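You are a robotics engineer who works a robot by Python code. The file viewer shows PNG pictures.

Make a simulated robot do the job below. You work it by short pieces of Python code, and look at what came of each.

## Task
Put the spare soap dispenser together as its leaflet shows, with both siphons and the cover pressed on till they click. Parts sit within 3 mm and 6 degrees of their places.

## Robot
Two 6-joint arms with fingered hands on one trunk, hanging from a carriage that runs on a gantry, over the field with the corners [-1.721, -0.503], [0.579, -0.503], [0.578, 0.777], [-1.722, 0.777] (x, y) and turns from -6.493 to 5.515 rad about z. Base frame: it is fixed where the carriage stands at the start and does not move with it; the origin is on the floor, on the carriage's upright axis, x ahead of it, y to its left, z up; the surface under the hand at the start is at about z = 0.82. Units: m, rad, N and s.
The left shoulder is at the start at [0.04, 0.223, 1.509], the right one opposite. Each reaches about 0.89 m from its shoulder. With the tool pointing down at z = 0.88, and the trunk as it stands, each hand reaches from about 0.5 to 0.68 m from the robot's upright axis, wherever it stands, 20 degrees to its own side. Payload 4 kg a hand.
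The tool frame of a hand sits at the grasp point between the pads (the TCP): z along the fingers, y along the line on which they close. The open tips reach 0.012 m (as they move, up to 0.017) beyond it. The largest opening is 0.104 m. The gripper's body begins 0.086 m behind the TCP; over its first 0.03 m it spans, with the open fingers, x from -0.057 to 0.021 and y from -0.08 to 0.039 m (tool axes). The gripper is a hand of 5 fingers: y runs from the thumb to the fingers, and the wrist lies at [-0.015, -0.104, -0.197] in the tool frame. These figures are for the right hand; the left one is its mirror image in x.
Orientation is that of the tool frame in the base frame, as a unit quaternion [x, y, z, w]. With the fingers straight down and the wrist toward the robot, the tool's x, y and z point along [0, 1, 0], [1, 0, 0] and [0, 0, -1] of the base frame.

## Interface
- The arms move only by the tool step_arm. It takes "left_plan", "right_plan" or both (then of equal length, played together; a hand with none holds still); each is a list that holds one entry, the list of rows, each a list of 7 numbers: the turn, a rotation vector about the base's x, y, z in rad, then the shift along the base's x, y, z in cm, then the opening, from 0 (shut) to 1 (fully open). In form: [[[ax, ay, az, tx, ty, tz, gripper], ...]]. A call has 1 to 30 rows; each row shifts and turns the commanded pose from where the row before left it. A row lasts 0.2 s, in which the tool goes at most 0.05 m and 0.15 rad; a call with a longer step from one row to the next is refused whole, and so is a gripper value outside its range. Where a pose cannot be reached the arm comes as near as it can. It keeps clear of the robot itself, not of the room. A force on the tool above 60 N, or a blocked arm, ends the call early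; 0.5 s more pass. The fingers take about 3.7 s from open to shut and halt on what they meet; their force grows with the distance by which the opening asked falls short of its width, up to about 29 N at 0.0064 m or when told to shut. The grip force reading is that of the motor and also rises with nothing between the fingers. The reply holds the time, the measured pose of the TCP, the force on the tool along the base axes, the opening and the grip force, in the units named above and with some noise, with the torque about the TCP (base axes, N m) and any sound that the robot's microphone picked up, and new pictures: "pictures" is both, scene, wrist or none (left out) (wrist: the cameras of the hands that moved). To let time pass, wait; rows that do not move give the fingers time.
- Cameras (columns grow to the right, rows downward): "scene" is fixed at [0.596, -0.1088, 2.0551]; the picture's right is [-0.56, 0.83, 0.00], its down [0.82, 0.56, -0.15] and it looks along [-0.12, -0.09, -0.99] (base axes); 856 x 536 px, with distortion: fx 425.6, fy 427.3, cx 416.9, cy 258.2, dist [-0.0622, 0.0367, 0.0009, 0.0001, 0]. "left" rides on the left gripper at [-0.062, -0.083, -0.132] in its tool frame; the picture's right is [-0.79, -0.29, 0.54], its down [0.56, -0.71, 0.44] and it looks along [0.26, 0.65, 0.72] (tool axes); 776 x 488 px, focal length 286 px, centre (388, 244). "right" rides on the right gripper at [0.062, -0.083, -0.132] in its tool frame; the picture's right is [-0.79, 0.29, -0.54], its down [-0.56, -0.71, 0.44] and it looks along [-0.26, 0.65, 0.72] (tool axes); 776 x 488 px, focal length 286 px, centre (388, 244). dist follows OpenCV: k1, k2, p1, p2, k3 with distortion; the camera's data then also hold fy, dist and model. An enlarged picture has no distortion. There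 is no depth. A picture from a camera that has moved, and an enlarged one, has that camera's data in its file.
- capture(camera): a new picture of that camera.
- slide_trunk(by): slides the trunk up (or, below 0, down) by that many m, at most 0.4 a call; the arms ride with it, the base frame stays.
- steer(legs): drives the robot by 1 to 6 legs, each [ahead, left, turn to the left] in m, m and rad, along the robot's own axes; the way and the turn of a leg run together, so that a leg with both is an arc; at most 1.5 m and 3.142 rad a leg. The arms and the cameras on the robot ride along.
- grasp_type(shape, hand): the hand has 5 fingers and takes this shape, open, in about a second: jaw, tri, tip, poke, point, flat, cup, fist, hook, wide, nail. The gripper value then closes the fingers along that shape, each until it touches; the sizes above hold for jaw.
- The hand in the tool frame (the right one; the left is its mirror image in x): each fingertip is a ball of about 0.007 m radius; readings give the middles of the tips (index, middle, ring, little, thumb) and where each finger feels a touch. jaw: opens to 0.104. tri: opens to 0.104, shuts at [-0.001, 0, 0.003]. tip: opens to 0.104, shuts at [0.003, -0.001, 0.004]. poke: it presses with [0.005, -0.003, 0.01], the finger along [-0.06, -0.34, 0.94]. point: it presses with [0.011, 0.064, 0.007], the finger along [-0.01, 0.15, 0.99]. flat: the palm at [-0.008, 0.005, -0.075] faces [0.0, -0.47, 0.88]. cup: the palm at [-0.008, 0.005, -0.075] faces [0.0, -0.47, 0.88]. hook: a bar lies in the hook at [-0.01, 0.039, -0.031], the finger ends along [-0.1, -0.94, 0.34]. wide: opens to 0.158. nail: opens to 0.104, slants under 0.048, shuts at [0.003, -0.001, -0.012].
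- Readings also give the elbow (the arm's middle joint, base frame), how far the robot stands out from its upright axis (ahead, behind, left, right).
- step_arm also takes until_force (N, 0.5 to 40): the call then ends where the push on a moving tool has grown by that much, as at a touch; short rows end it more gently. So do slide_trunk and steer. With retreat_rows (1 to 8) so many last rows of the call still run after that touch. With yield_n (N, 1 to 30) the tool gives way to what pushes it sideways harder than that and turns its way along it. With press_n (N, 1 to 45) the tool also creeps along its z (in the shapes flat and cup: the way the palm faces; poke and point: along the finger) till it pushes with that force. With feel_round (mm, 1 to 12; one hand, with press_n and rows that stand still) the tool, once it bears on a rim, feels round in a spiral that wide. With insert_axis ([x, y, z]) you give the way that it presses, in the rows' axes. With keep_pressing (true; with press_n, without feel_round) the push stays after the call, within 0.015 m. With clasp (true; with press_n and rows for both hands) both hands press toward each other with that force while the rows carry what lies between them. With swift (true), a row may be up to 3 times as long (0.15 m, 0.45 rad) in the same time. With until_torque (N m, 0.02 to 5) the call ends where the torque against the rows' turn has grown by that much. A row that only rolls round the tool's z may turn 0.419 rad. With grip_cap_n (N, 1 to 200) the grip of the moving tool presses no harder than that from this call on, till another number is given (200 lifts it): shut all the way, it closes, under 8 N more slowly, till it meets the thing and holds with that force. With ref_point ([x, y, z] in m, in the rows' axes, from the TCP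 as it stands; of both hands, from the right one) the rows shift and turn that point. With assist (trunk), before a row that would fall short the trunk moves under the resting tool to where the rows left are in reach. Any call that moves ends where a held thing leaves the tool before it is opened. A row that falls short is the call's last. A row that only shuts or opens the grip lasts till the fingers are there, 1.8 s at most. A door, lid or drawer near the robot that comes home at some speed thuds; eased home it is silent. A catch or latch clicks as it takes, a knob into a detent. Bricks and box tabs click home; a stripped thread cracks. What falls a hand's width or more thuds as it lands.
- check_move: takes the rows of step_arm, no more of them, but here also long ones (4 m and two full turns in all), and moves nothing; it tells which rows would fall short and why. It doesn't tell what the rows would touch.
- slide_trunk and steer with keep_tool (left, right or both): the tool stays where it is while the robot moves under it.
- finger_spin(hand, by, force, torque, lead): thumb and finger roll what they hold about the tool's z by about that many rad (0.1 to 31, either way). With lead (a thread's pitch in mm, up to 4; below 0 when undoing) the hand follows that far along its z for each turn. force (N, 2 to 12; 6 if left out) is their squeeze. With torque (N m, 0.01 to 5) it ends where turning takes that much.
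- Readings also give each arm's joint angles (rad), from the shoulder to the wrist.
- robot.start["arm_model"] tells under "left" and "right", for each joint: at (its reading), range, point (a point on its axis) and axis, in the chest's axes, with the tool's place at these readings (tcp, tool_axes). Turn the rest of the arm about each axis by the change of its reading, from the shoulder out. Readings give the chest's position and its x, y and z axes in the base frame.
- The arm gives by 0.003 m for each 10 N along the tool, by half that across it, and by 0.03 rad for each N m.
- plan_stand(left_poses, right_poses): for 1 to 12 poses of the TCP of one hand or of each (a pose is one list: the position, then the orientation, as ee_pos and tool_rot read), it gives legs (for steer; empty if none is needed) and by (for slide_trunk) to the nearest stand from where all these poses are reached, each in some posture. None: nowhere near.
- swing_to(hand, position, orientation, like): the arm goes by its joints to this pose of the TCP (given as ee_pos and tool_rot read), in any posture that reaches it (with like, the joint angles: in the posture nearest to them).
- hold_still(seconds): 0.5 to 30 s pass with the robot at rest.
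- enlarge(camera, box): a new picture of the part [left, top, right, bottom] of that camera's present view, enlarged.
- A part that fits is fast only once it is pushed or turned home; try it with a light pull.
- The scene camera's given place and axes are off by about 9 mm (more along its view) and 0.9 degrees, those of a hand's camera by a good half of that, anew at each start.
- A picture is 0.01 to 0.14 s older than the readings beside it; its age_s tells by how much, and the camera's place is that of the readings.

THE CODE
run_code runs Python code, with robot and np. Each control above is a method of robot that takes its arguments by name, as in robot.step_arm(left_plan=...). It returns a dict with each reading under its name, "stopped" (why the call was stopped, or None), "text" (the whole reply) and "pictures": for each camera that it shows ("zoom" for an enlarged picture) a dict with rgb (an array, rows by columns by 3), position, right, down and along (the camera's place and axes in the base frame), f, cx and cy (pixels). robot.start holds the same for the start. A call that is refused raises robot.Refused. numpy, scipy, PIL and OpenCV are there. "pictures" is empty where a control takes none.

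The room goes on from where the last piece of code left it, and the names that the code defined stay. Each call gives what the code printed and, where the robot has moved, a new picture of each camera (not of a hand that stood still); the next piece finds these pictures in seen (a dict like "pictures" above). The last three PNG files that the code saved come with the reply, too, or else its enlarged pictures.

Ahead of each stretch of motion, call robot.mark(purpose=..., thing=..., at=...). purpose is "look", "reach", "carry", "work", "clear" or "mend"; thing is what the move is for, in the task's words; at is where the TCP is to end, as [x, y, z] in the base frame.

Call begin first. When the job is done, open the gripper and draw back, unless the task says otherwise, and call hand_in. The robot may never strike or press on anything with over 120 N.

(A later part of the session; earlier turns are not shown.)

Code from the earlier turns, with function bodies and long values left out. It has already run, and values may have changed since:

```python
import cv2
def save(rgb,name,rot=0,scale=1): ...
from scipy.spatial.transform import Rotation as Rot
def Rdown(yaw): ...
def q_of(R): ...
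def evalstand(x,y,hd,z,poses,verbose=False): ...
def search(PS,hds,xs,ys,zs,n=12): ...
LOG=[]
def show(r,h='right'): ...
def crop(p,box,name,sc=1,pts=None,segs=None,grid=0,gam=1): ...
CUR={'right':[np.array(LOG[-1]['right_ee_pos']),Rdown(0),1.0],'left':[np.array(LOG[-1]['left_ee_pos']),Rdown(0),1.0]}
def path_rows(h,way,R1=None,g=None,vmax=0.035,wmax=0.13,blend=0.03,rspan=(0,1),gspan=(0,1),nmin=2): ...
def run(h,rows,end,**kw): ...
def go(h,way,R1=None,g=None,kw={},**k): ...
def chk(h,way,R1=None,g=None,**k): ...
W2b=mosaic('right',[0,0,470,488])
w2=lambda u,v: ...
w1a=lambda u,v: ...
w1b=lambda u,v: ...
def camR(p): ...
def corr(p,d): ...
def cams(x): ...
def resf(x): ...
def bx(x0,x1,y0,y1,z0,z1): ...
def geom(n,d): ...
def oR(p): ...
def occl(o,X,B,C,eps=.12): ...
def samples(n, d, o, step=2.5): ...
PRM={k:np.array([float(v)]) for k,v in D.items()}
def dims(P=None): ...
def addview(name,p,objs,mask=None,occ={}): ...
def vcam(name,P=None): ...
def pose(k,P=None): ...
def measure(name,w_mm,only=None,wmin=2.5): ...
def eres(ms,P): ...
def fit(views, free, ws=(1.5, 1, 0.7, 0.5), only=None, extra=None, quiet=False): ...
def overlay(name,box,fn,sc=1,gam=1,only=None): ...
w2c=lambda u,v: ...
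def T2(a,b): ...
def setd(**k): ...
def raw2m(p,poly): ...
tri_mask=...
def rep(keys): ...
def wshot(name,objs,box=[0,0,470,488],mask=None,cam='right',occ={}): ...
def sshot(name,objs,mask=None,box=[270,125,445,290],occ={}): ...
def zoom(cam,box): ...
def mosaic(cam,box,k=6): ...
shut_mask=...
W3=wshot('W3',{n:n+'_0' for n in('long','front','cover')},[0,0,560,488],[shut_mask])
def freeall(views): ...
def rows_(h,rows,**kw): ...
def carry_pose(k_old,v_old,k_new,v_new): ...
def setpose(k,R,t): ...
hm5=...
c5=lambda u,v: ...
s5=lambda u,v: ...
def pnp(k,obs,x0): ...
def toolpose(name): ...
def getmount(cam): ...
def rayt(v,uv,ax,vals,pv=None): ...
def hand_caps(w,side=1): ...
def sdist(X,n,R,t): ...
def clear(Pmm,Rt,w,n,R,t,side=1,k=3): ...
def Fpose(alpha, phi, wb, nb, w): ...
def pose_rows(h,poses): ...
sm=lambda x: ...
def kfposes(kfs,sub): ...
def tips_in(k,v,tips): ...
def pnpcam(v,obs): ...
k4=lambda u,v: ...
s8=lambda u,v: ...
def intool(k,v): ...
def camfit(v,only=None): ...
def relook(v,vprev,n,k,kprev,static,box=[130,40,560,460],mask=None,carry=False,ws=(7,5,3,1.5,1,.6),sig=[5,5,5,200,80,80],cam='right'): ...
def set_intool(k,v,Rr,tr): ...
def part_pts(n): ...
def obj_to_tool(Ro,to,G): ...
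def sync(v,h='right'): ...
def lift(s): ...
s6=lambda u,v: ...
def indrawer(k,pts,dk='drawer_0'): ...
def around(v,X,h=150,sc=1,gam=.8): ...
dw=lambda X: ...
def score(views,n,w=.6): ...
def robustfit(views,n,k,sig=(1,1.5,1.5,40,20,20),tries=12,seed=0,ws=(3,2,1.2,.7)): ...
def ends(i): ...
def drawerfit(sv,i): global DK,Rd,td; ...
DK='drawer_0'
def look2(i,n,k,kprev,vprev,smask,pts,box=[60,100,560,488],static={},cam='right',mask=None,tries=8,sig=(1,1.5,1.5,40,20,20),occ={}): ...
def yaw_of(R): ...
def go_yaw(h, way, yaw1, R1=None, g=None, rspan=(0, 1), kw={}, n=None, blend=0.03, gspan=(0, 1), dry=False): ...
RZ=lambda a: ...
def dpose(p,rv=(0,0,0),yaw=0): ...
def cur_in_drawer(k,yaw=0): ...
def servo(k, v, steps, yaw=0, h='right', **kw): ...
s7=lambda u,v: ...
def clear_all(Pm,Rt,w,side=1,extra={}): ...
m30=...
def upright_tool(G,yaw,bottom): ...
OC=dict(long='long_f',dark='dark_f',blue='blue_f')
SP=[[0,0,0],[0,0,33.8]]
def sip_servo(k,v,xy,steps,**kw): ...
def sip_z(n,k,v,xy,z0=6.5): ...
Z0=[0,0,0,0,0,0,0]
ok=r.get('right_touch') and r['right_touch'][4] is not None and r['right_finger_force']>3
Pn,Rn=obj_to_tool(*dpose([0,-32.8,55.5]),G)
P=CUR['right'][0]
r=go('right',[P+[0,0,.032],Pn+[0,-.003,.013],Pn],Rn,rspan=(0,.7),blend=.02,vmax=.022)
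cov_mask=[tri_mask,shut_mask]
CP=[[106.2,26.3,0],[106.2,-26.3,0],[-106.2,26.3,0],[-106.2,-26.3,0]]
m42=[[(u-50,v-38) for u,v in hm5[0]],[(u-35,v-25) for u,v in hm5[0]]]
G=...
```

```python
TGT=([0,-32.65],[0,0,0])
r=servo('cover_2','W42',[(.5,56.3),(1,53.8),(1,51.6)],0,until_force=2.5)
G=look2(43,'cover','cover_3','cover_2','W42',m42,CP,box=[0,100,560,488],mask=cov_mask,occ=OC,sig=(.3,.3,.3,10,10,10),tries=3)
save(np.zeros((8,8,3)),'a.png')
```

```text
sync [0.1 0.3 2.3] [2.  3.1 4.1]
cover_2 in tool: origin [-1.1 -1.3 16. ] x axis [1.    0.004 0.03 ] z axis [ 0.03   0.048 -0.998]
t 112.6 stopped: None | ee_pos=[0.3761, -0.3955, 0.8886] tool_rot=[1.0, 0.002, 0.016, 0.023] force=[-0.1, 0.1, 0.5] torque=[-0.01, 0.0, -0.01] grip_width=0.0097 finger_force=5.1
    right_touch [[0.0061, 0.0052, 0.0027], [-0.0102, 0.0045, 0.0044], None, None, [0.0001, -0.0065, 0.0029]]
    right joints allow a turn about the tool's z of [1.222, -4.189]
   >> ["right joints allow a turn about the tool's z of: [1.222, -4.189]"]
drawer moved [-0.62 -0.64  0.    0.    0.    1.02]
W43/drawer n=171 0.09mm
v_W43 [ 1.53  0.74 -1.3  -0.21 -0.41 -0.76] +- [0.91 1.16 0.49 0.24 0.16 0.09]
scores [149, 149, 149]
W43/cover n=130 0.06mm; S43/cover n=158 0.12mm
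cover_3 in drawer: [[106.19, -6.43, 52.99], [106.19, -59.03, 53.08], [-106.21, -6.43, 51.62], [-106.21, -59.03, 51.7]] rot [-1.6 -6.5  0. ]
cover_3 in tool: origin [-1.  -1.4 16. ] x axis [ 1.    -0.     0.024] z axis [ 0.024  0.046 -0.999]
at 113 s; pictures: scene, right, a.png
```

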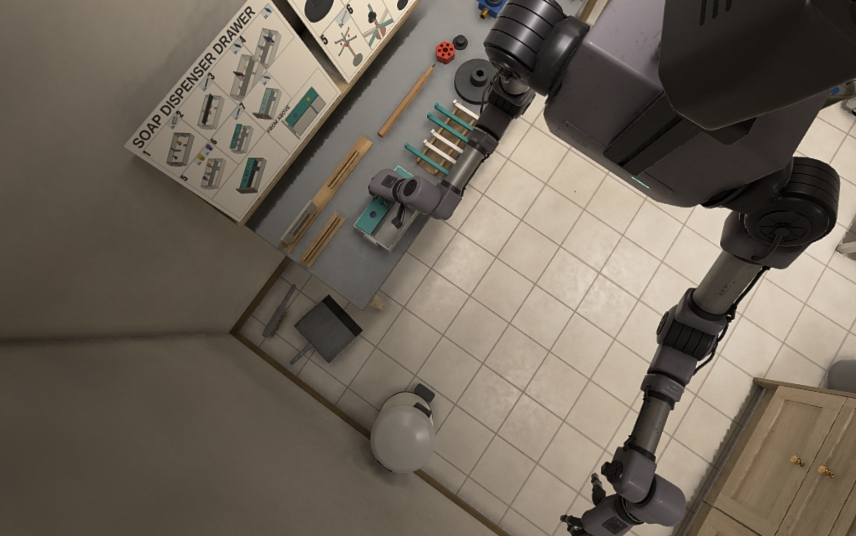

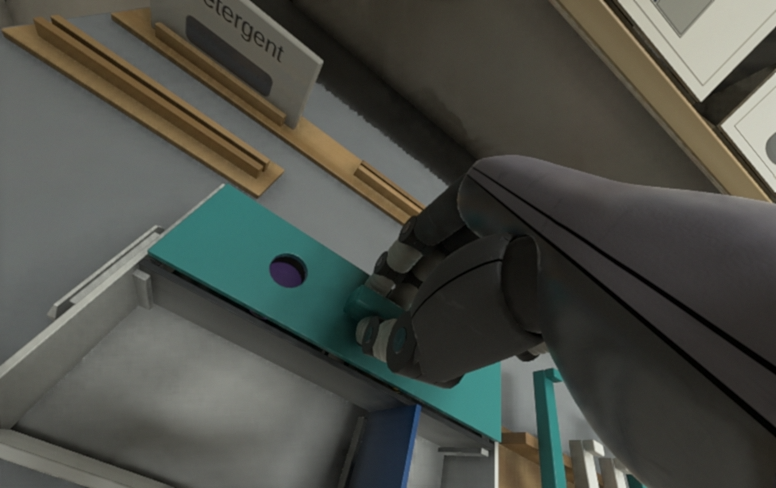

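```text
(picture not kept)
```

```python
robot.mark(purpose='work',thing='cover',at=[0.376,-0.3955,0.8815])
r=servo('cover_3','W43',[(.6,51.2),(1,49.6),(1,48),(1,46.5),(1,45),(1,43.7),(1,42.5)],0,until_force=7)
G=look2(44,'cover','cover_4','cover_3','W43',m42,CP,box=[0,100,560,488],mask=cov_mask,occ=OC,sig=(.3,.3,.6,10,10,10),tries=4)
save(np.zeros((8,8,3)),'a.png')
```

```text
sync [-0.1 -0.1  0.7] [ 0.3 -0.8 -4.4]
cover_3 in tool: origin [-1.  -1.4 16. ] x axis [ 1.    -0.     0.024] z axis [ 0.024  0.046 -0.999]
t 114.5 stopped: stopped in row 7 (right hand): the force on the tool changed by as much as was asked; the commanded pose now lies on the row's line, as far along as the tool got | ee_pos=[0.3783, -0.3958, 0.884] tool_rot=[1.0, 0.002, 0.015, 0.023] force=[-0.5, 1.1, 3.4] torque=[0.04, 0.01, -0.04] grip_width=0.0108 finger_force=5.1
    right_touch [[0.0063, 0.0058, 0.0028], [-0.0129, 0.0072, 0.0084], None, None, [0.0001, -0.0081, 0.0028]]
    right joints allow a turn about the tool's z of [1.222, -4.189]
    stopped in row 7 (right hand) the force on the tool changed by as much as was asked; the commanded pose now lies on the row's line, as far along as the tool got
   >> ["right joints allow a turn about the tool's z of: [1.222, -4.189]", "stopped in row 7 (right hand): the force on the tool changed by as much as was asked; the commanded pose now lies on the row's line, as far along as the tool got"]
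drawer moved [-0.6  -0.72  0.    0.    0.    1.19]
W44/drawer n=189 0.10mm
v_W44 [-0.24  0.79  0.58 -0.58  0.99 -0.45] +- [0.92 1.12 0.45 0.22 0.16 0.09]
scores [142, 142, 142, 142]
W44/cover n=130 0.05mm; S44/cover n=158 0.12mm
cover_4 in drawer: [[106.25, -6.61, 47.46], [106.55, -59.14, 50.23], [-106.15, -7.84, 47.53], [-105.84, -60.37, 50.3]] rot [-52.8   0.2   5.8]
cover_4 in tool: origin [-1.3 -1.2 14.8] x axis [ 1.    -0.006  0.03 ] z axis [ 0.03  -0.005 -1.   ]
at 115 s; pictures: scene, right, a.png
```

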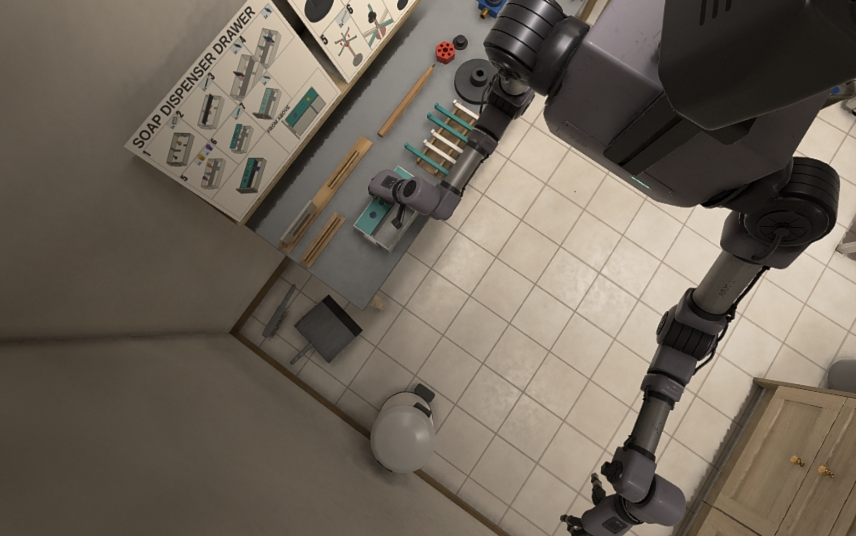

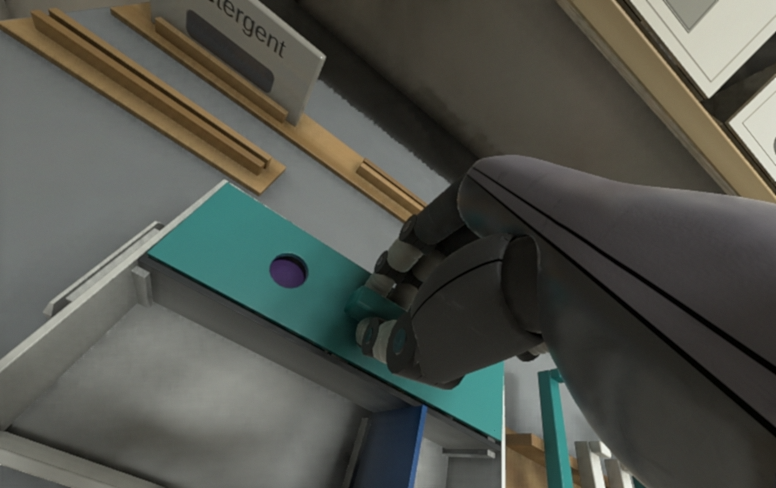

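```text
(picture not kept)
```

```python
r=rows_('right',[[0,0,0,0,0.02,.12,0],[0,0,-.003,-.01,.05,.03,0],[0,0,-.002,0,.04,0,0],[0,0,0,0,0,-.08,0],[0,0,0,0,0,-.1,0]],until_force=5)
G=look2(45,'cover','cover_5','cover_4','W44',m42,CP,box=[0,100,560,488],mask=cov_mask,occ=OC,sig=(.3,.3,.6,25,10,10),tries=5)
save(np.zeros((8,8,3)),'a.png')
```

```text
t 115.9 stopped: None | ee_pos=[0.3765, -0.3958, 0.8823] tool_rot=[1.0, 0.001, 0.014, 0.022] force=[-0.3, -0.4, -0.1] torque=[0.06, 0.01, -0.01] grip_width=0.0106 finger_force=4.8
    right_touch [[0.006, 0.0047, 0.0035], [-0.0102, 0.0052, 0.0044], None, None, [0.0007, -0.0082, 0.0039]]
    right joints allow a turn about the tool's z of [1.222, -4.189]
   >> ["right joints allow a turn about the tool's z of: [1.222, -4.189]"]
drawer moved [-0.57 -0.72  0.    0.    0.    1.16]
W45/drawer n=197 0.08mm
v_W45 [-2.51 -2.34 -1.58 -0.8   0.57 -1.2 ] +- [0.89 1.11 0.44 0.22 0.15 0.08]
scores [140, 140, 138, 137, 136]
W45/cover n=110 0.09mm; S45/cover n=143 0.11mm
cover_5 in drawer: [[105.83, -5.22, 48.09], [105.88, -57.81, 48.31], [-106.57, -5.43, 49.05], [-106.51, -58.03, 49.27]] rot [-4.2  4.5  1. ]
cover_5 in tool: origin [-0.9 -1.7 14. ] x axis [ 0.999 -0.002  0.035] z axis [ 0.035  0.037 -0.999]
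at 116 s; pictures: scene, a.png
```

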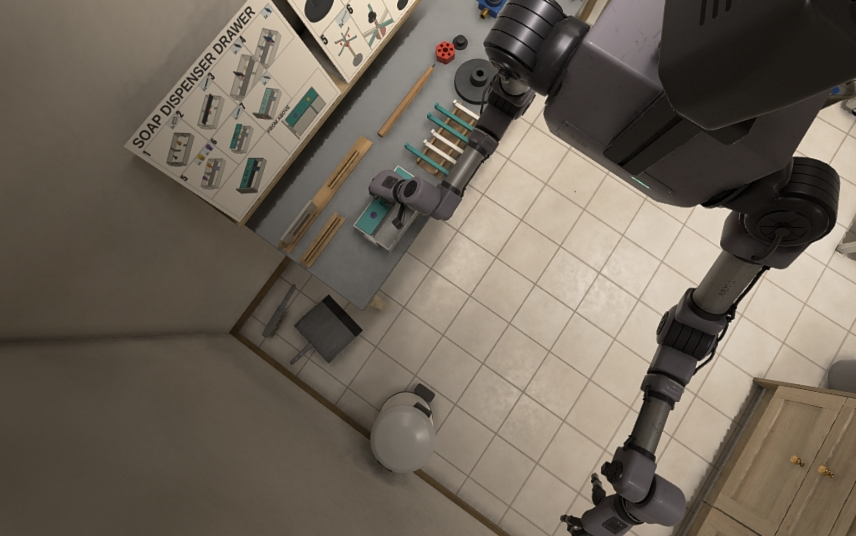

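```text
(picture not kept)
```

```python
r=rows_('right',[[0,0,0,0,-.01,-.1,0]]*2+[[0,0,0,0,0,-.1,0]]*6,until_force=10)
G=look2(46,'cover','cover_6','cover_5','W45',m42,CP,box=[0,100,560,488],mask=cov_mask,occ=OC,sig=(.3,.4,1.2,15,10,10),tries=8)
save(np.hstack([around('W46',dw([100,-10,48]),200,1),around('W46',dw([100,-55,48]),200,1),around('W46',dw([-104,-10,48]),200,1)]),'a.png')
```

```text
t 117.7 stopped: stopped in row 6 (right hand): the force on the tool changed by as much as was asked; the commanded pose now lies on the row's line, as far along as the tool got | ee_pos=[0.3776, -0.3951, 0.8816] tool_rot=[1.0, 0.002, 0.016, 0.022] force=[-0.3, -0.8, 0.5] torque=[-0.01, 0.0, 0.0] grip_width=0.01 finger_force=4.8
    right_touch [[0.0053, 0.0044, 0.0033], [-0.0101, 0.004, 0.0039], None, None, [0.0002, -0.0075, 0.0028]]
    right joints allow a turn about the tool's z of [1.222, -4.189]
    stopped in row 6 (right hand) the force on the tool changed by as much as was asked; the commanded pose now lies on the row's line, as far along as the tool got
   >> ["right joints allow a turn about the tool's z of: [1.222, -4.189]", "stopped in row 6 (right hand): the force on the tool changed by as much as was asked; the commanded pose now lies on the row's line, as far along as the tool got"]
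drawer moved [-0.51 -0.72  0.    0.    0.    1.4 ]
W46/drawer n=187 0.10mm
v_W46 [-0.93 -2.16  0.3  -0.22 -0.29  0.43] +- [1.06 1.3  0.46 0.24 0.18 0.1 ]
scores [138, 138, 138, 137, 133, 127, 126, 126]
W46/cover n=113 0.04mm; S46/cover n=149 0.19mm
cover_6 in drawer: [[106.18, -5.26, 45.34], [106.68, -57.85, 45.19], [-106.21, -7.28, 45.24], [-105.71, -59.88, 45.1]] rot [ 2.8 -0.4  9.5]
cover_6 in tool: origin [-1.2 -1.1 15.4] x axis [ 1.    -0.008  0.03 ] z axis [ 0.031  0.045 -0.999]
at 118 s; pictures: scene, a.png
```

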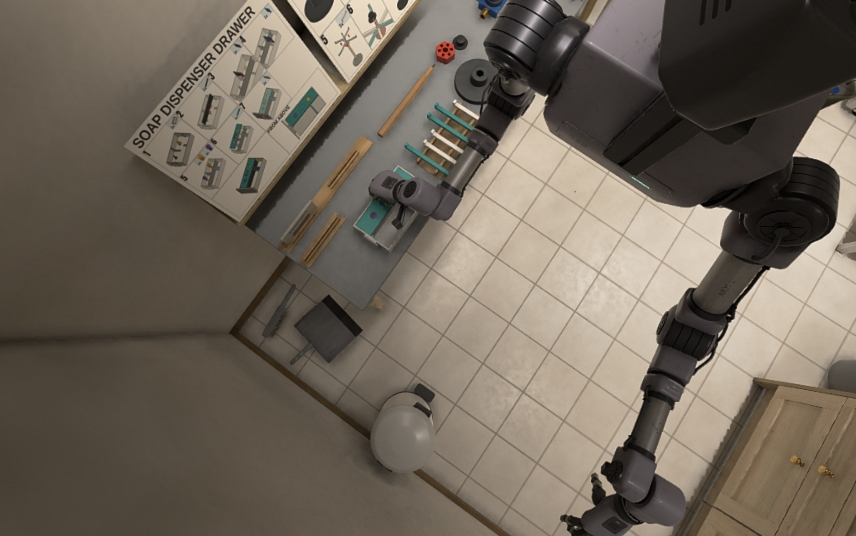

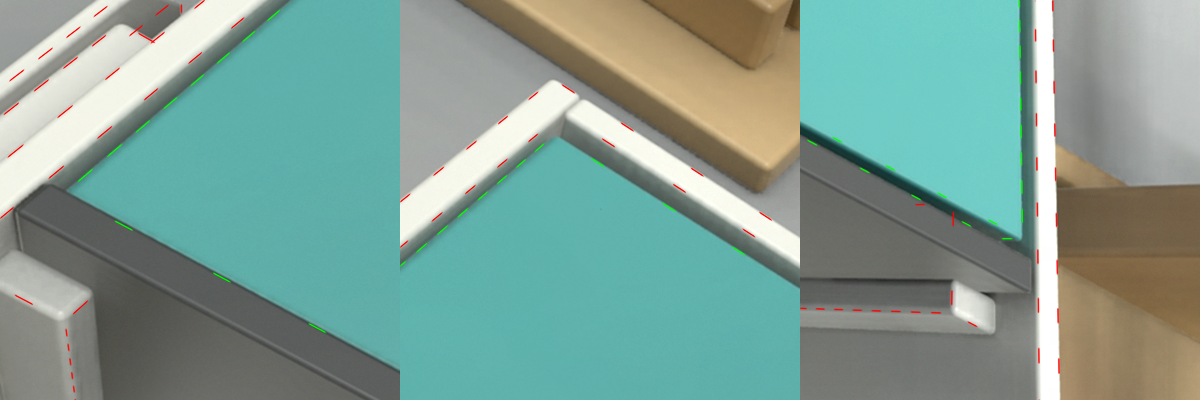

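```python
r=rows_('right',[[0,0,-.003,0,0,-.1,0]]*2+[[0,0,0,0,0,-.1,0]]*9,until_force=20)
print(r['text'].split('\n')[-4:]);print(r['right_fingertips'])
G=look2(47,'cover','cover_7','cover_6','W46',m42,CP,box=[0,100,560,488],mask=cov_mask,occ=OC,sig=(.3,.4,1.2,15,10,10),tries=8)
save(np.zeros((8,8,3)),'a.png')
```

```text
t 120.2 stopped: stopped in row 10 (right hand): the force on the tool changed by as much as was asked; the commanded pose now lies on the row's line, as far along as the tool got | ee_pos=[0.3776, -0.3947, 0.8816] tool_rot=[1.0, -0.001, 0.015, 0.022] force=[-0.2, 0.0, 1.7] torque=[0.01, -0.01, 0.0] grip_width=0.01 finger_force=4.8
    right_touch [[0.0061, 0.0049, 0.0026], [-0.0097, 0.0051, 0.0035], None, None, [0.0007, -0.0096, 0.0052]]
    right joints allow a turn about the tool's z of [1.222, -4.189]
    heard snap
    stopped in row 10 (right hand) the force on the tool changed by as much as was asked; the commanded pose now lies on the row's line, as far along as the tool got
   >> ["right joints allow a turn about the tool's z of: [1.222, -4.189]", 'heard: snap', "stopped in row 10 (right hand): the force on the tool changed by as much as was asked; the commanded pose now lies on the row's line, as far along as the tool got"]
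['chest position: [0.1228, -0.0009, 1.4792]', 'chest axes: [[1.0, 0.0, 0.0], [0.0, 1.0, -0.0001], [0.0, 0.0001, 1.0]]', 'heard: snap', "stopped in row 10 (right hand): the force on the tool changed by as much as was asked; the commanded pose now lies on the row's line, as far along as the tool got"]
[[0.0055, 0.0099, 0.0039], [-0.0103, 0.0115, 0.0038], [-0.0264, -0.0055, -0.0637], [-0.0428, -0.0078, -0.0687], [0.0004, -0.0136, 0.0025]]
drawer moved [-0.55 -0.06  0.    0.    0.   -0.12]
W47/drawer n=224 0.09mm
v_W47 [-1.94 -0.38 -0.9   0.31  0.5  -0.62] +- [0.93 1.08 0.44 0.21 0.16 0.08]
scores [134, 134, 134, 134, 133, 133, 133, 127]
W47/cover n=103 0.03mm; S47/cover n=141 0.16mm
cover_7 in drawer: [[106.17, -5.74, 45.23], [106.46, -58.34, 45.2], [-106.23, -6.94, 45.38], [-105.93, -59.54, 45.35]] rot [0.6 0.7 5.6]
cover_7 in tool: origin [-1.3 -1.2 15.3] x axis [ 0.999 -0.013  0.031] z axis [ 0.031  0.044 -0.999]
at 120 s; pictures: scene, a.png
```

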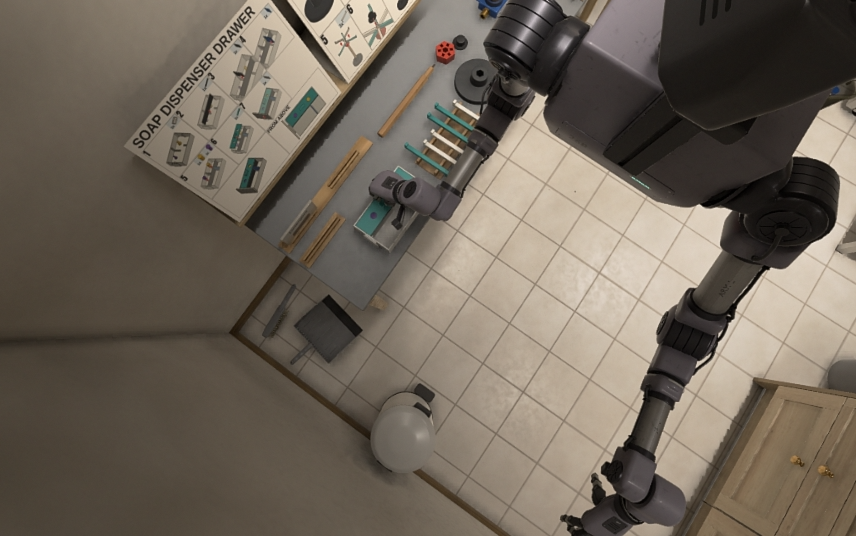

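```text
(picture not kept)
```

```python
r=rows_('right',[[0,0,0,0,0,.125,0]]*2+[Z0]*3)
W48=wshot('W48',dict(drawer=DK,cover='cover_8'),[0,100,560,488],cov_mask,occ=OC);PRM['cover_8']=PRM['cover_7'].copy()
camfit('W48',['drawer']);fit(['W48'],{'cover_8':[0,0,3,0,10,0]},ws=(1.5,1,.6),only=['cover']);indrawer('cover_8',CP,DK);print(toolpose('W47')[1],toolpose('W48')[1])
a=zoom('scene',[276,108,316,142]);save(a['rgb'],'a.png',-50,1)
a=zoom('scene',[248,95,280,122]);save(a['rgb'],'b.png',-50,.8)
```

```text
t 121.2 stopped: None | ee_pos=[0.3755, -0.3942, 0.8828] tool_rot=[1.0, -0.002, 0.014, 0.023] force=[-0.4, 0.4, -2.4] torque=[0.01, 0.01, -0.04] grip_width=0.0099 finger_force=5.0
    left_mean force [0.09, 0.1, -0.29]
    right_mean force [-0.49, -0.01, -2.55]
    right_touch [[0.0063, 0.0053, 0.0033], [-0.0102, 0.0051, 0.004], None, None, [0.0001, -0.0072, 0.0028]]
    right joints allow a turn about the tool's z of [1.222, -4.189]
   >> ["right joints allow a turn about the tool's z of: [1.222, -4.189]"]
W48/drawer n=224 0.09mm
v_W48 [-3.67 -2.99 -2.85 -0.82  0.31 -0.52] +- [0.96 1.08 0.47 0.2  0.17 0.09]
W48/cover n=105 0.04mm
cover_8 in drawer: [[106.17, -5.74, 45.25], [106.46, -58.34, 45.22], [-106.23, -6.94, 45.36], [-105.93, -59.54, 45.33]] rot [0.6 0.5 5.6]
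[ 0.377  -0.3945  0.8816] [ 0.377  -0.3946  0.8824]
at 121 s; pictures: scene, a.png, b.png
```

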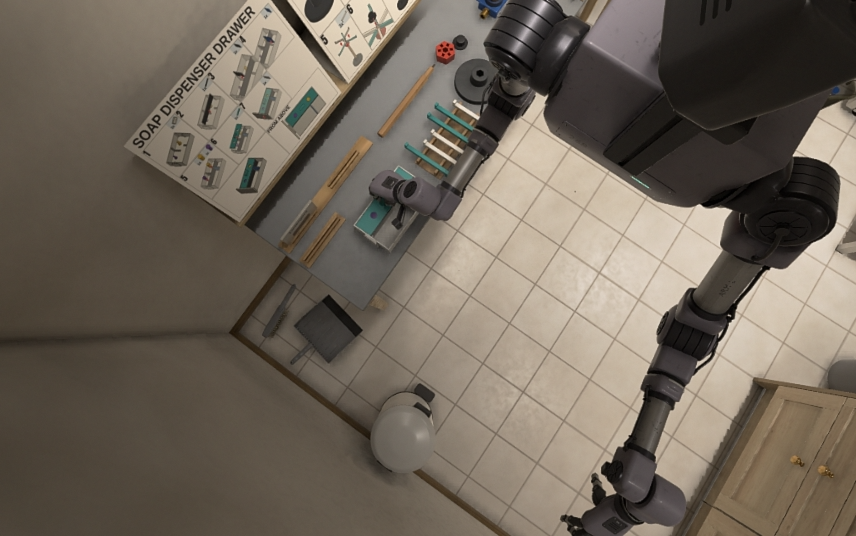

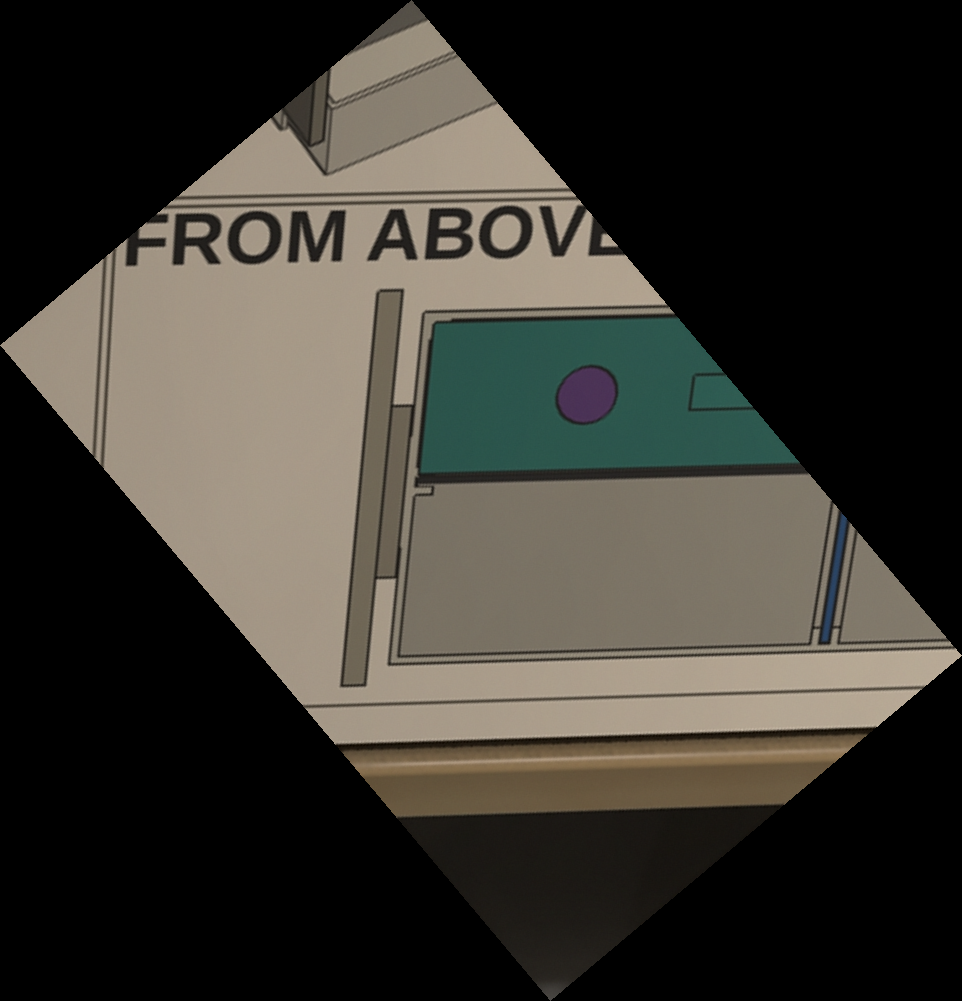

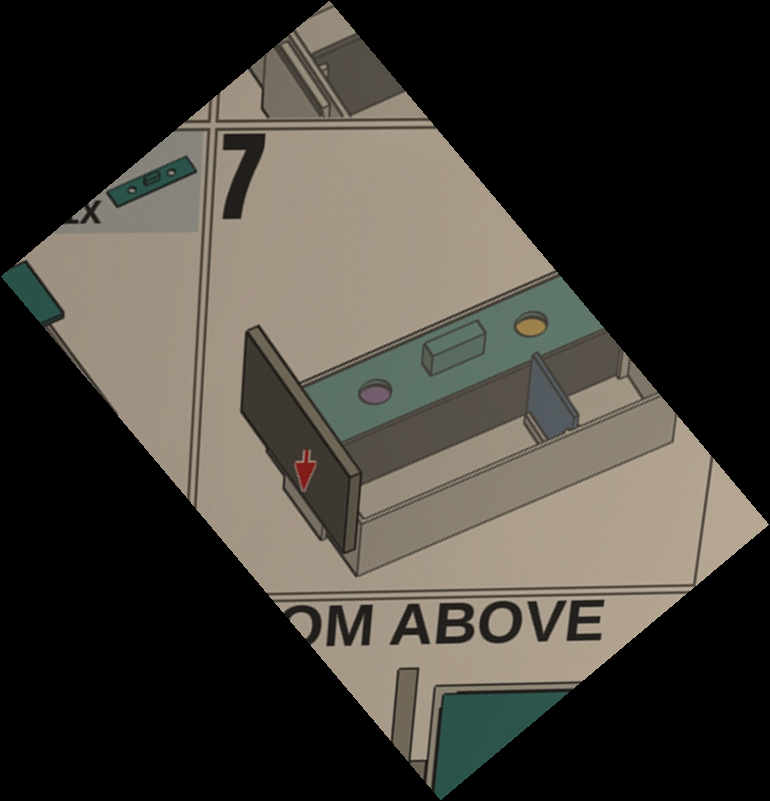

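```python
LF=zoom('scene',[276,82,334,140]);print(LF['f'],LF['rgb'].shape)
save(LF['rgb'],'a.png',0,1.5)
```

```text
3820.7 (537, 856, 3)
at 121 s; pictures: a.png
```

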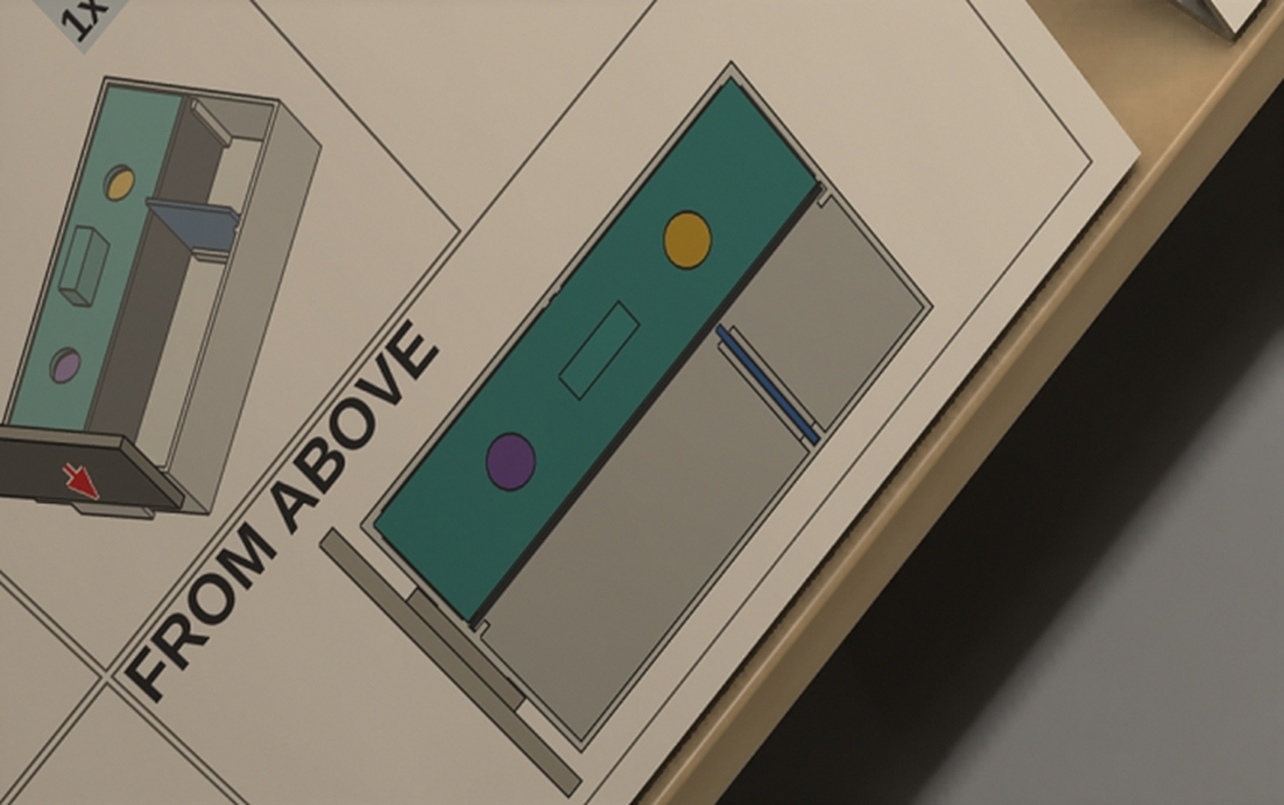

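```python
src=np.float32([(360,525),(581,751),(933,306),(731,61)]);dst=np.float32([(110,-62.5),(110,62.5),(-110,62.5),(-110,-62.5)])
Hh=cv2.getPerspectiveTransform(src,dst)
pts=np.float32([[(319,544),(333,528),(569,797),(582,781),(406,599),(417,587),(515,712),(526,699),(510,462),(687,240),(718,327),(817,441)]])
print(cv2.perspectiveTransform(pts,Hh).round(1).tolist())
PLf=[('left',[.569,-.559,.888],-90),('left',[.569,-.545,.92],-90),('left',[.56,-.45,.935],-135),('left',[.497,-.361,.94],-180),('left',[.497,-.361,.88],-180)]
PRf=[('right',p,y) for h,p,y in PLf]
r2=search(PLf,[-1.1,-1.25,-1.4,-1.57],[.05,.12,.2,.3],[-.15,-.1,-.05,0,.05],[1.479,1.51],14)
r3=search(PRf,[-.3,-.45,-.6,-.75,-.9],[.3,.35,.4,.45,.5],[-.1,-.05,0,.05,.1],[1.51,1.545],14)
save(np.hstack([crop(W3,[200,900,1000,1350],None,1,gam=.7),crop(W2b,[700,300,1150,750],None,1,gam=.7)]),'a.png')
```

```text
[[[125.69999694824219, -70.0999984741211], [117.9000015258789, -69.80000305175781], [125.80000305175781, 70.5], [117.9000015258789, 70.5999984741211], [117.0, -30.899999618530273], [111.0, -30.5], [117.5999984741211, 31.100000381469727], [111.0999984741211, 31.399999618530273], [53.29999923706055, -32.5], [-53.0, -32.5], [-40.099998474121094, -1.399999976158142], [-40.099998474121094, 59.5]]]
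(0.46, 0.109, 0.2, -0.05, -1.57, 1.479, array([ 0.67, -0.71]))
(0.48, 0.104, 0.2, -0.05, -1.57, 1.51, array([ 0.67, -0.71]))
(0.57, 0.103, 0.2, -0.1, -1.57, 1.51, array([ 0.67, -0.76]))
(0.46, 0.102, 0.12, -0.15, -1.4, 1.51, array([ 0.7 , -0.72]))
(0.4, 0.099, 0.3, -0.15, -1.57, 1.51, array([ 0.77, -0.81]))
(0.46, 0.098, 0.12, -0.15, -1.4, 1.479, array([ 0.7 , -0.72]))
(0.39, 0.108, 0.3, -0.1, -1.57, 1.51, array([ 0.77, -0.76]))
(0.55, 0.097, 0.12, -0.05, -1.57, 1.479, array([ 0.59, -0.71]))
(0.49, 0.095, 0.2, -0.1, -1.57, 1.479, array([ 0.67, -0.76]))
(0.38, 0.106, 0.2, 0, -1.57, 1.479, array([ 0.67, -0.66]))
(0.5, 0.093, 0.2, -0.15, -1.57, 1.51, array([ 0.67, -0.81]))
(0.47, 0.091, 0.05, -0.15, -1.4, 1.479, array([ 0.63, -0.72]))
(0.36, 0.095, 0.12, -0.1, -1.4, 1.51, array([ 0.7 , -0.67]))
(0.36, 0.111, 0.2, -0.15, -1.4, 1.51, array([ 0.78, -0.72]))
-- 107
(0.23, 0.05, 0.5, 0.1, -0.9, 1.545, array([ 1.28, -0.12]))
(0.16, 0.078, 0.45, 0.05, -0.75, 1.545, array([ 1.25, -0.06]))
(0.16, 0.058, 0.45, 0.1, -0.75, 1.545, array([ 1.25, -0.01]))
(0.16, 0.086, 0.5, 0.05, -0.75, 1.545, array([ 1.3 , -0.06]))
(0.15, 0.091, 0.5, 0, -0.75, 1.545, array([ 1.3 , -0.11]))
(0.15, 0.073, 0.5, 0.1, -0.75, 1.545, array([ 1.3 , -0.01]))
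(0.15, 0.061, 0.45, 0.1, -0.9, 1.51, array([ 1.23, -0.12]))
(0.15, 0.071, 0.5, 0.05, -0.9, 1.545, array([ 1.28, -0.17]))
(0.14, 0.064, 0.4, 0.05, -0.75, 1.545, array([ 1.2 , -0.06]))
(0.14, 0.078, 0.5, 0.1, -0.9, 1.51, array([ 1.28, -0.12]))
(0.13, 0.106, 0.5, -0.1, -0.3, 1.545, array([1.27, 0.15]))
(0.13, 0.099, 0.5, -0.05, -0.6, 1.545, array([ 1.31, -0.03]))
(0.13, 0.091, 0.5, 0.05, -0.9, 1.51, array([ 1.28, -0.17]))
(0.14, 0.031, 0.3, 0.05, -0.6, 1.545, array([1.11, 0.07]))
-- 113
at 121 s; pictures: a.png
```

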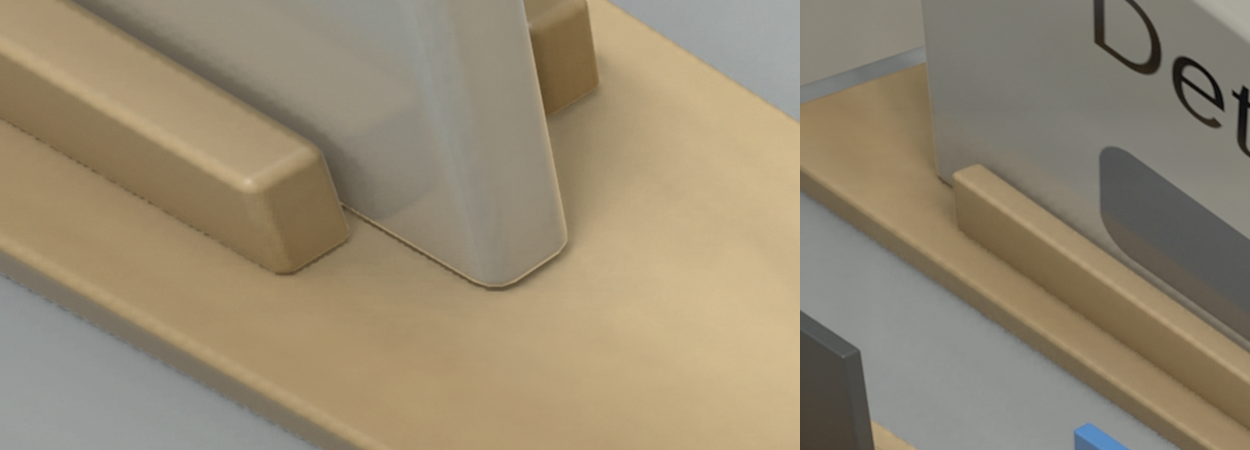

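```python
setpose('cover_f',*pose('cover_7'))
P=np.array(LOG[-1]['right_ee_pos'])
robot.mark(purpose='clear',thing='cover',at=[0.376,-0.37,1.03])
r=rows_('right',[[0,0,0,0,0,-.1,0],[0,0,0,0,0,0,.22]]);CUR['right'][0]=np.array(r['right_ee_pos']);P=CUR['right'][0]
r=robot.grasp_type(shape='tri',hand='left');show(r,'left')
CUR['left']=[np.array(r['left_ee_pos']),Rdown(0),1.0]
rr,er=path_rows('right',[P+[0,0,.07],[.376,-.37,1.03]],Rdown(-90),nmin=14,rspan=(.3,1))
rl,el=path_rows('left',[[.523,.39,.99]],Rdown(0),.24,nmin=14)
c=robot.check_move(left_plan=[rl],right_plan=[rr])['text'];print(len(rr),len(rl),c[:60])
if c.startswith('every row'):
    r=robot.step_arm(left_plan=[rl],right_plan=[rr]);show(r);show(r,'left');CUR['right']=er;CUR['left']=el
    th=-np.pi/2;M=np.array([[np.sin(th),-(1-np.cos(th))],[1-np.cos(th),np.sin(th)]])/th;al=np.linalg.solve(M,[.057,-.04])
    robot.mark(purpose='reach',thing='front panel',at=[0.569,-0.56,0.888])
    r=robot.steer(legs=[[float(al[0]),float(al[1]),float(th)]]);show(r,'left');print(r['chest position'],r['right_ee_pos'],r['left_fingertips'])
save(np.zeros((8,8,3)),'a.png')
```

```text
t 122.9 stopped: None | ee_pos=[0.3757, -0.3944, 0.8824] tool_rot=[1.0, -0.003, 0.015, 0.022] force=[0.1, -0.6, -0.3] torque=[-0.01, 0.0, 0.0] grip_width=0.023 finger_force=0.0
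    right joints allow a turn about the tool's z of [1.222, -4.189]
   >> ["right joints allow a turn about the tool's z of: [1.222, -4.189]"]
t 123.8 stopped: None | ee_pos=[0.7156, 0.4241, 1.0194] tool_rot=[0.707, 0.707, 0.0, 0.0] force=[-0.3, 0.1, 0.5] torque=[-0.02, 0.01, 0.0] grip_width=0.1039 finger_force=0.1
14 14 every row is in reach
left fingertips at the last pose, as n
t 127.1 stopped: None | ee_pos=[0.3769, -0.3711, 1.029] tool_rot=[1.0, 0.002, 0.001, 0.001] force=[0.4, -0.9, -0.6] torque=[-0.01, 0.02, -0.01] grip_width=0.0231 finger_force=0.0
    left joints allow a turn about the tool's z of [1.92, -2.094]
    right joints allow a turn about the tool's z of [0.349, -1.571]
t 127.1 stopped: None | ee_pos=[0.5227, 0.39, 0.9896] tool_rot=[0.707, 0.707, 0.001, 0.0] force=[0.0, 0.3, -0.5] torque=[-0.01, 0.04, -0.03] grip_width=0.0262 finger_force=14.9
    left joints allow a turn about the tool's z of [1.92, -2.094]
    right joints allow a turn about the tool's z of [0.349, -1.571]
t 131.4 stopped: None | ee_pos=[0.5691, -0.4399, 0.9898] tool_rot=[1.0, -0.001, 0.0, -0.001] force=[-0.1, 0.0, 0.3] torque=[0.02, -0.01, 0.0] grip_width=0.0245 finger_force=0.1
[0.1794, -0.0394, 1.4801] [-0.1914, -0.2918, 1.0292] [[-0.0071, 0.0186, 0.0037], [0.0107, 0.0194, 0.004], [0.0263, -0.0077, -0.0555], [0.0421, -0.0097, -0.0619], [-0.0001, -0.0211, 0.0031]]
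at 131 s; pictures: scene, right, left, a.png
```

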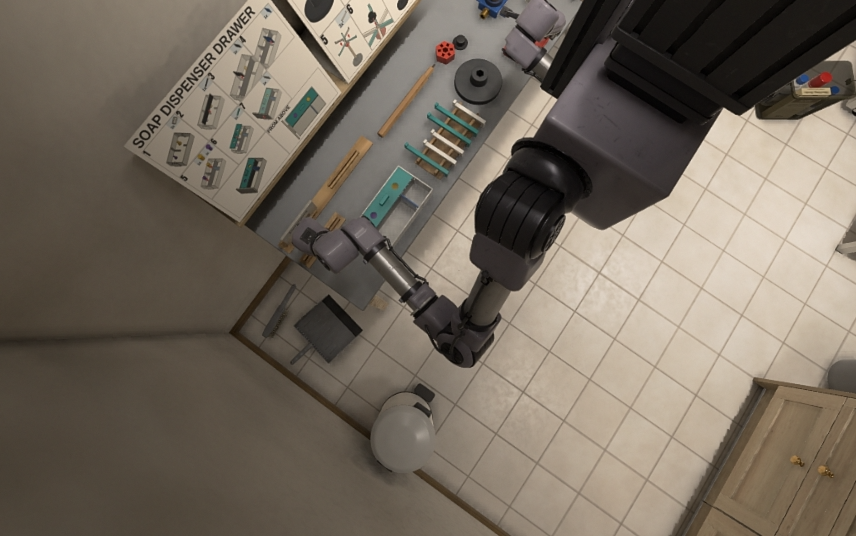

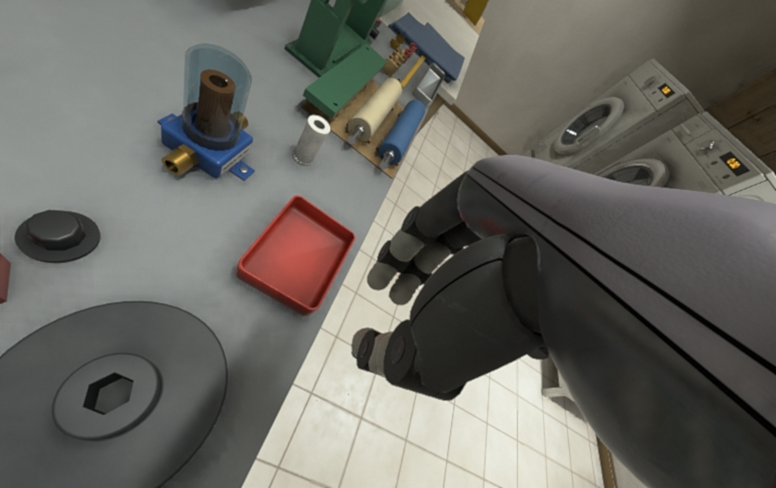

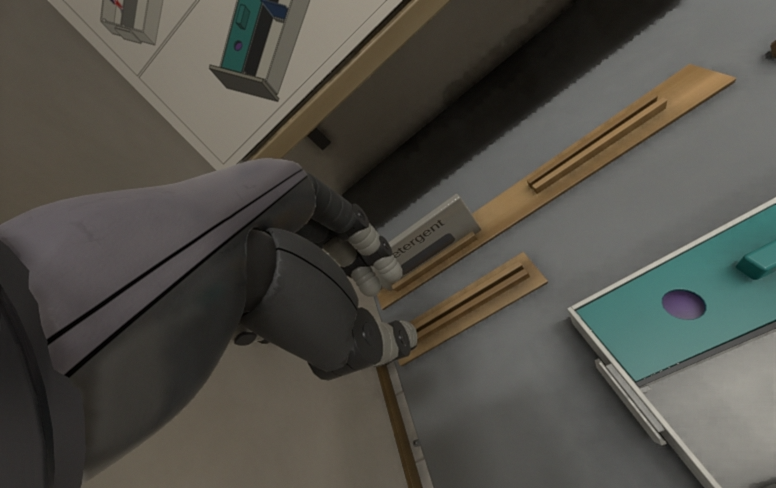

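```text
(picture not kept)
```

```python
mir=lambda m:[(776-u,v+3) for u,v in m]
PRM['c_left']=np.zeros(6)
OC=dict(long='long_f',dark='dark_f',blue='blue_f')
L1=wshot('L1',dict(drawer=DK,cover='cover_f',front='front_0'),[360,170,776,488],[mir(tri_mask),mir(shut_mask)],cam='left',occ=OC)
print(L1['cx'],L1['cy'],seen['left']['f'])
l1=lambda u,v:((u-388)*6+L1['cx'],(v-244)*6+L1['cy'])
pnpcam('L1',[(DK,[110,-62.5,50],l1(568.5,308)),('cover_f',[53,0,3.8],l1(684,304)),('front_0',[-70,0,72],l1(458,196)),(DK,[115.5,26,43],l1(662,444))])
fit(['L1'],{'v_L1':(0,[9,9,9,6,6,6])},ws=(2.5,1.8,1.2,.8,.6));rep(['v_L1'])
overlay('L1',[1200,700,2500,1910],'a.png',.8)
a=zoom('left',[195,0,315,110]);save(a['rgb'],'b.png',-35,1)
```

```text
168 445 285.9
L1 [ -5.1864 -12.0238   9.4299   0.1981  -1.7801  -3.4305] 5.012975026870208
L1/drawer n=172 0.06mm; L1/cover n=138 0.15mm; L1/front n=36 0.09mm
v_L1 [ 2.67 -7.92  2.91 -0.31  1.34 -2.12] +- [1.01 0.84 0.83 0.22 0.35 0.12]
at 131 s; pictures: a.png, b.png
```

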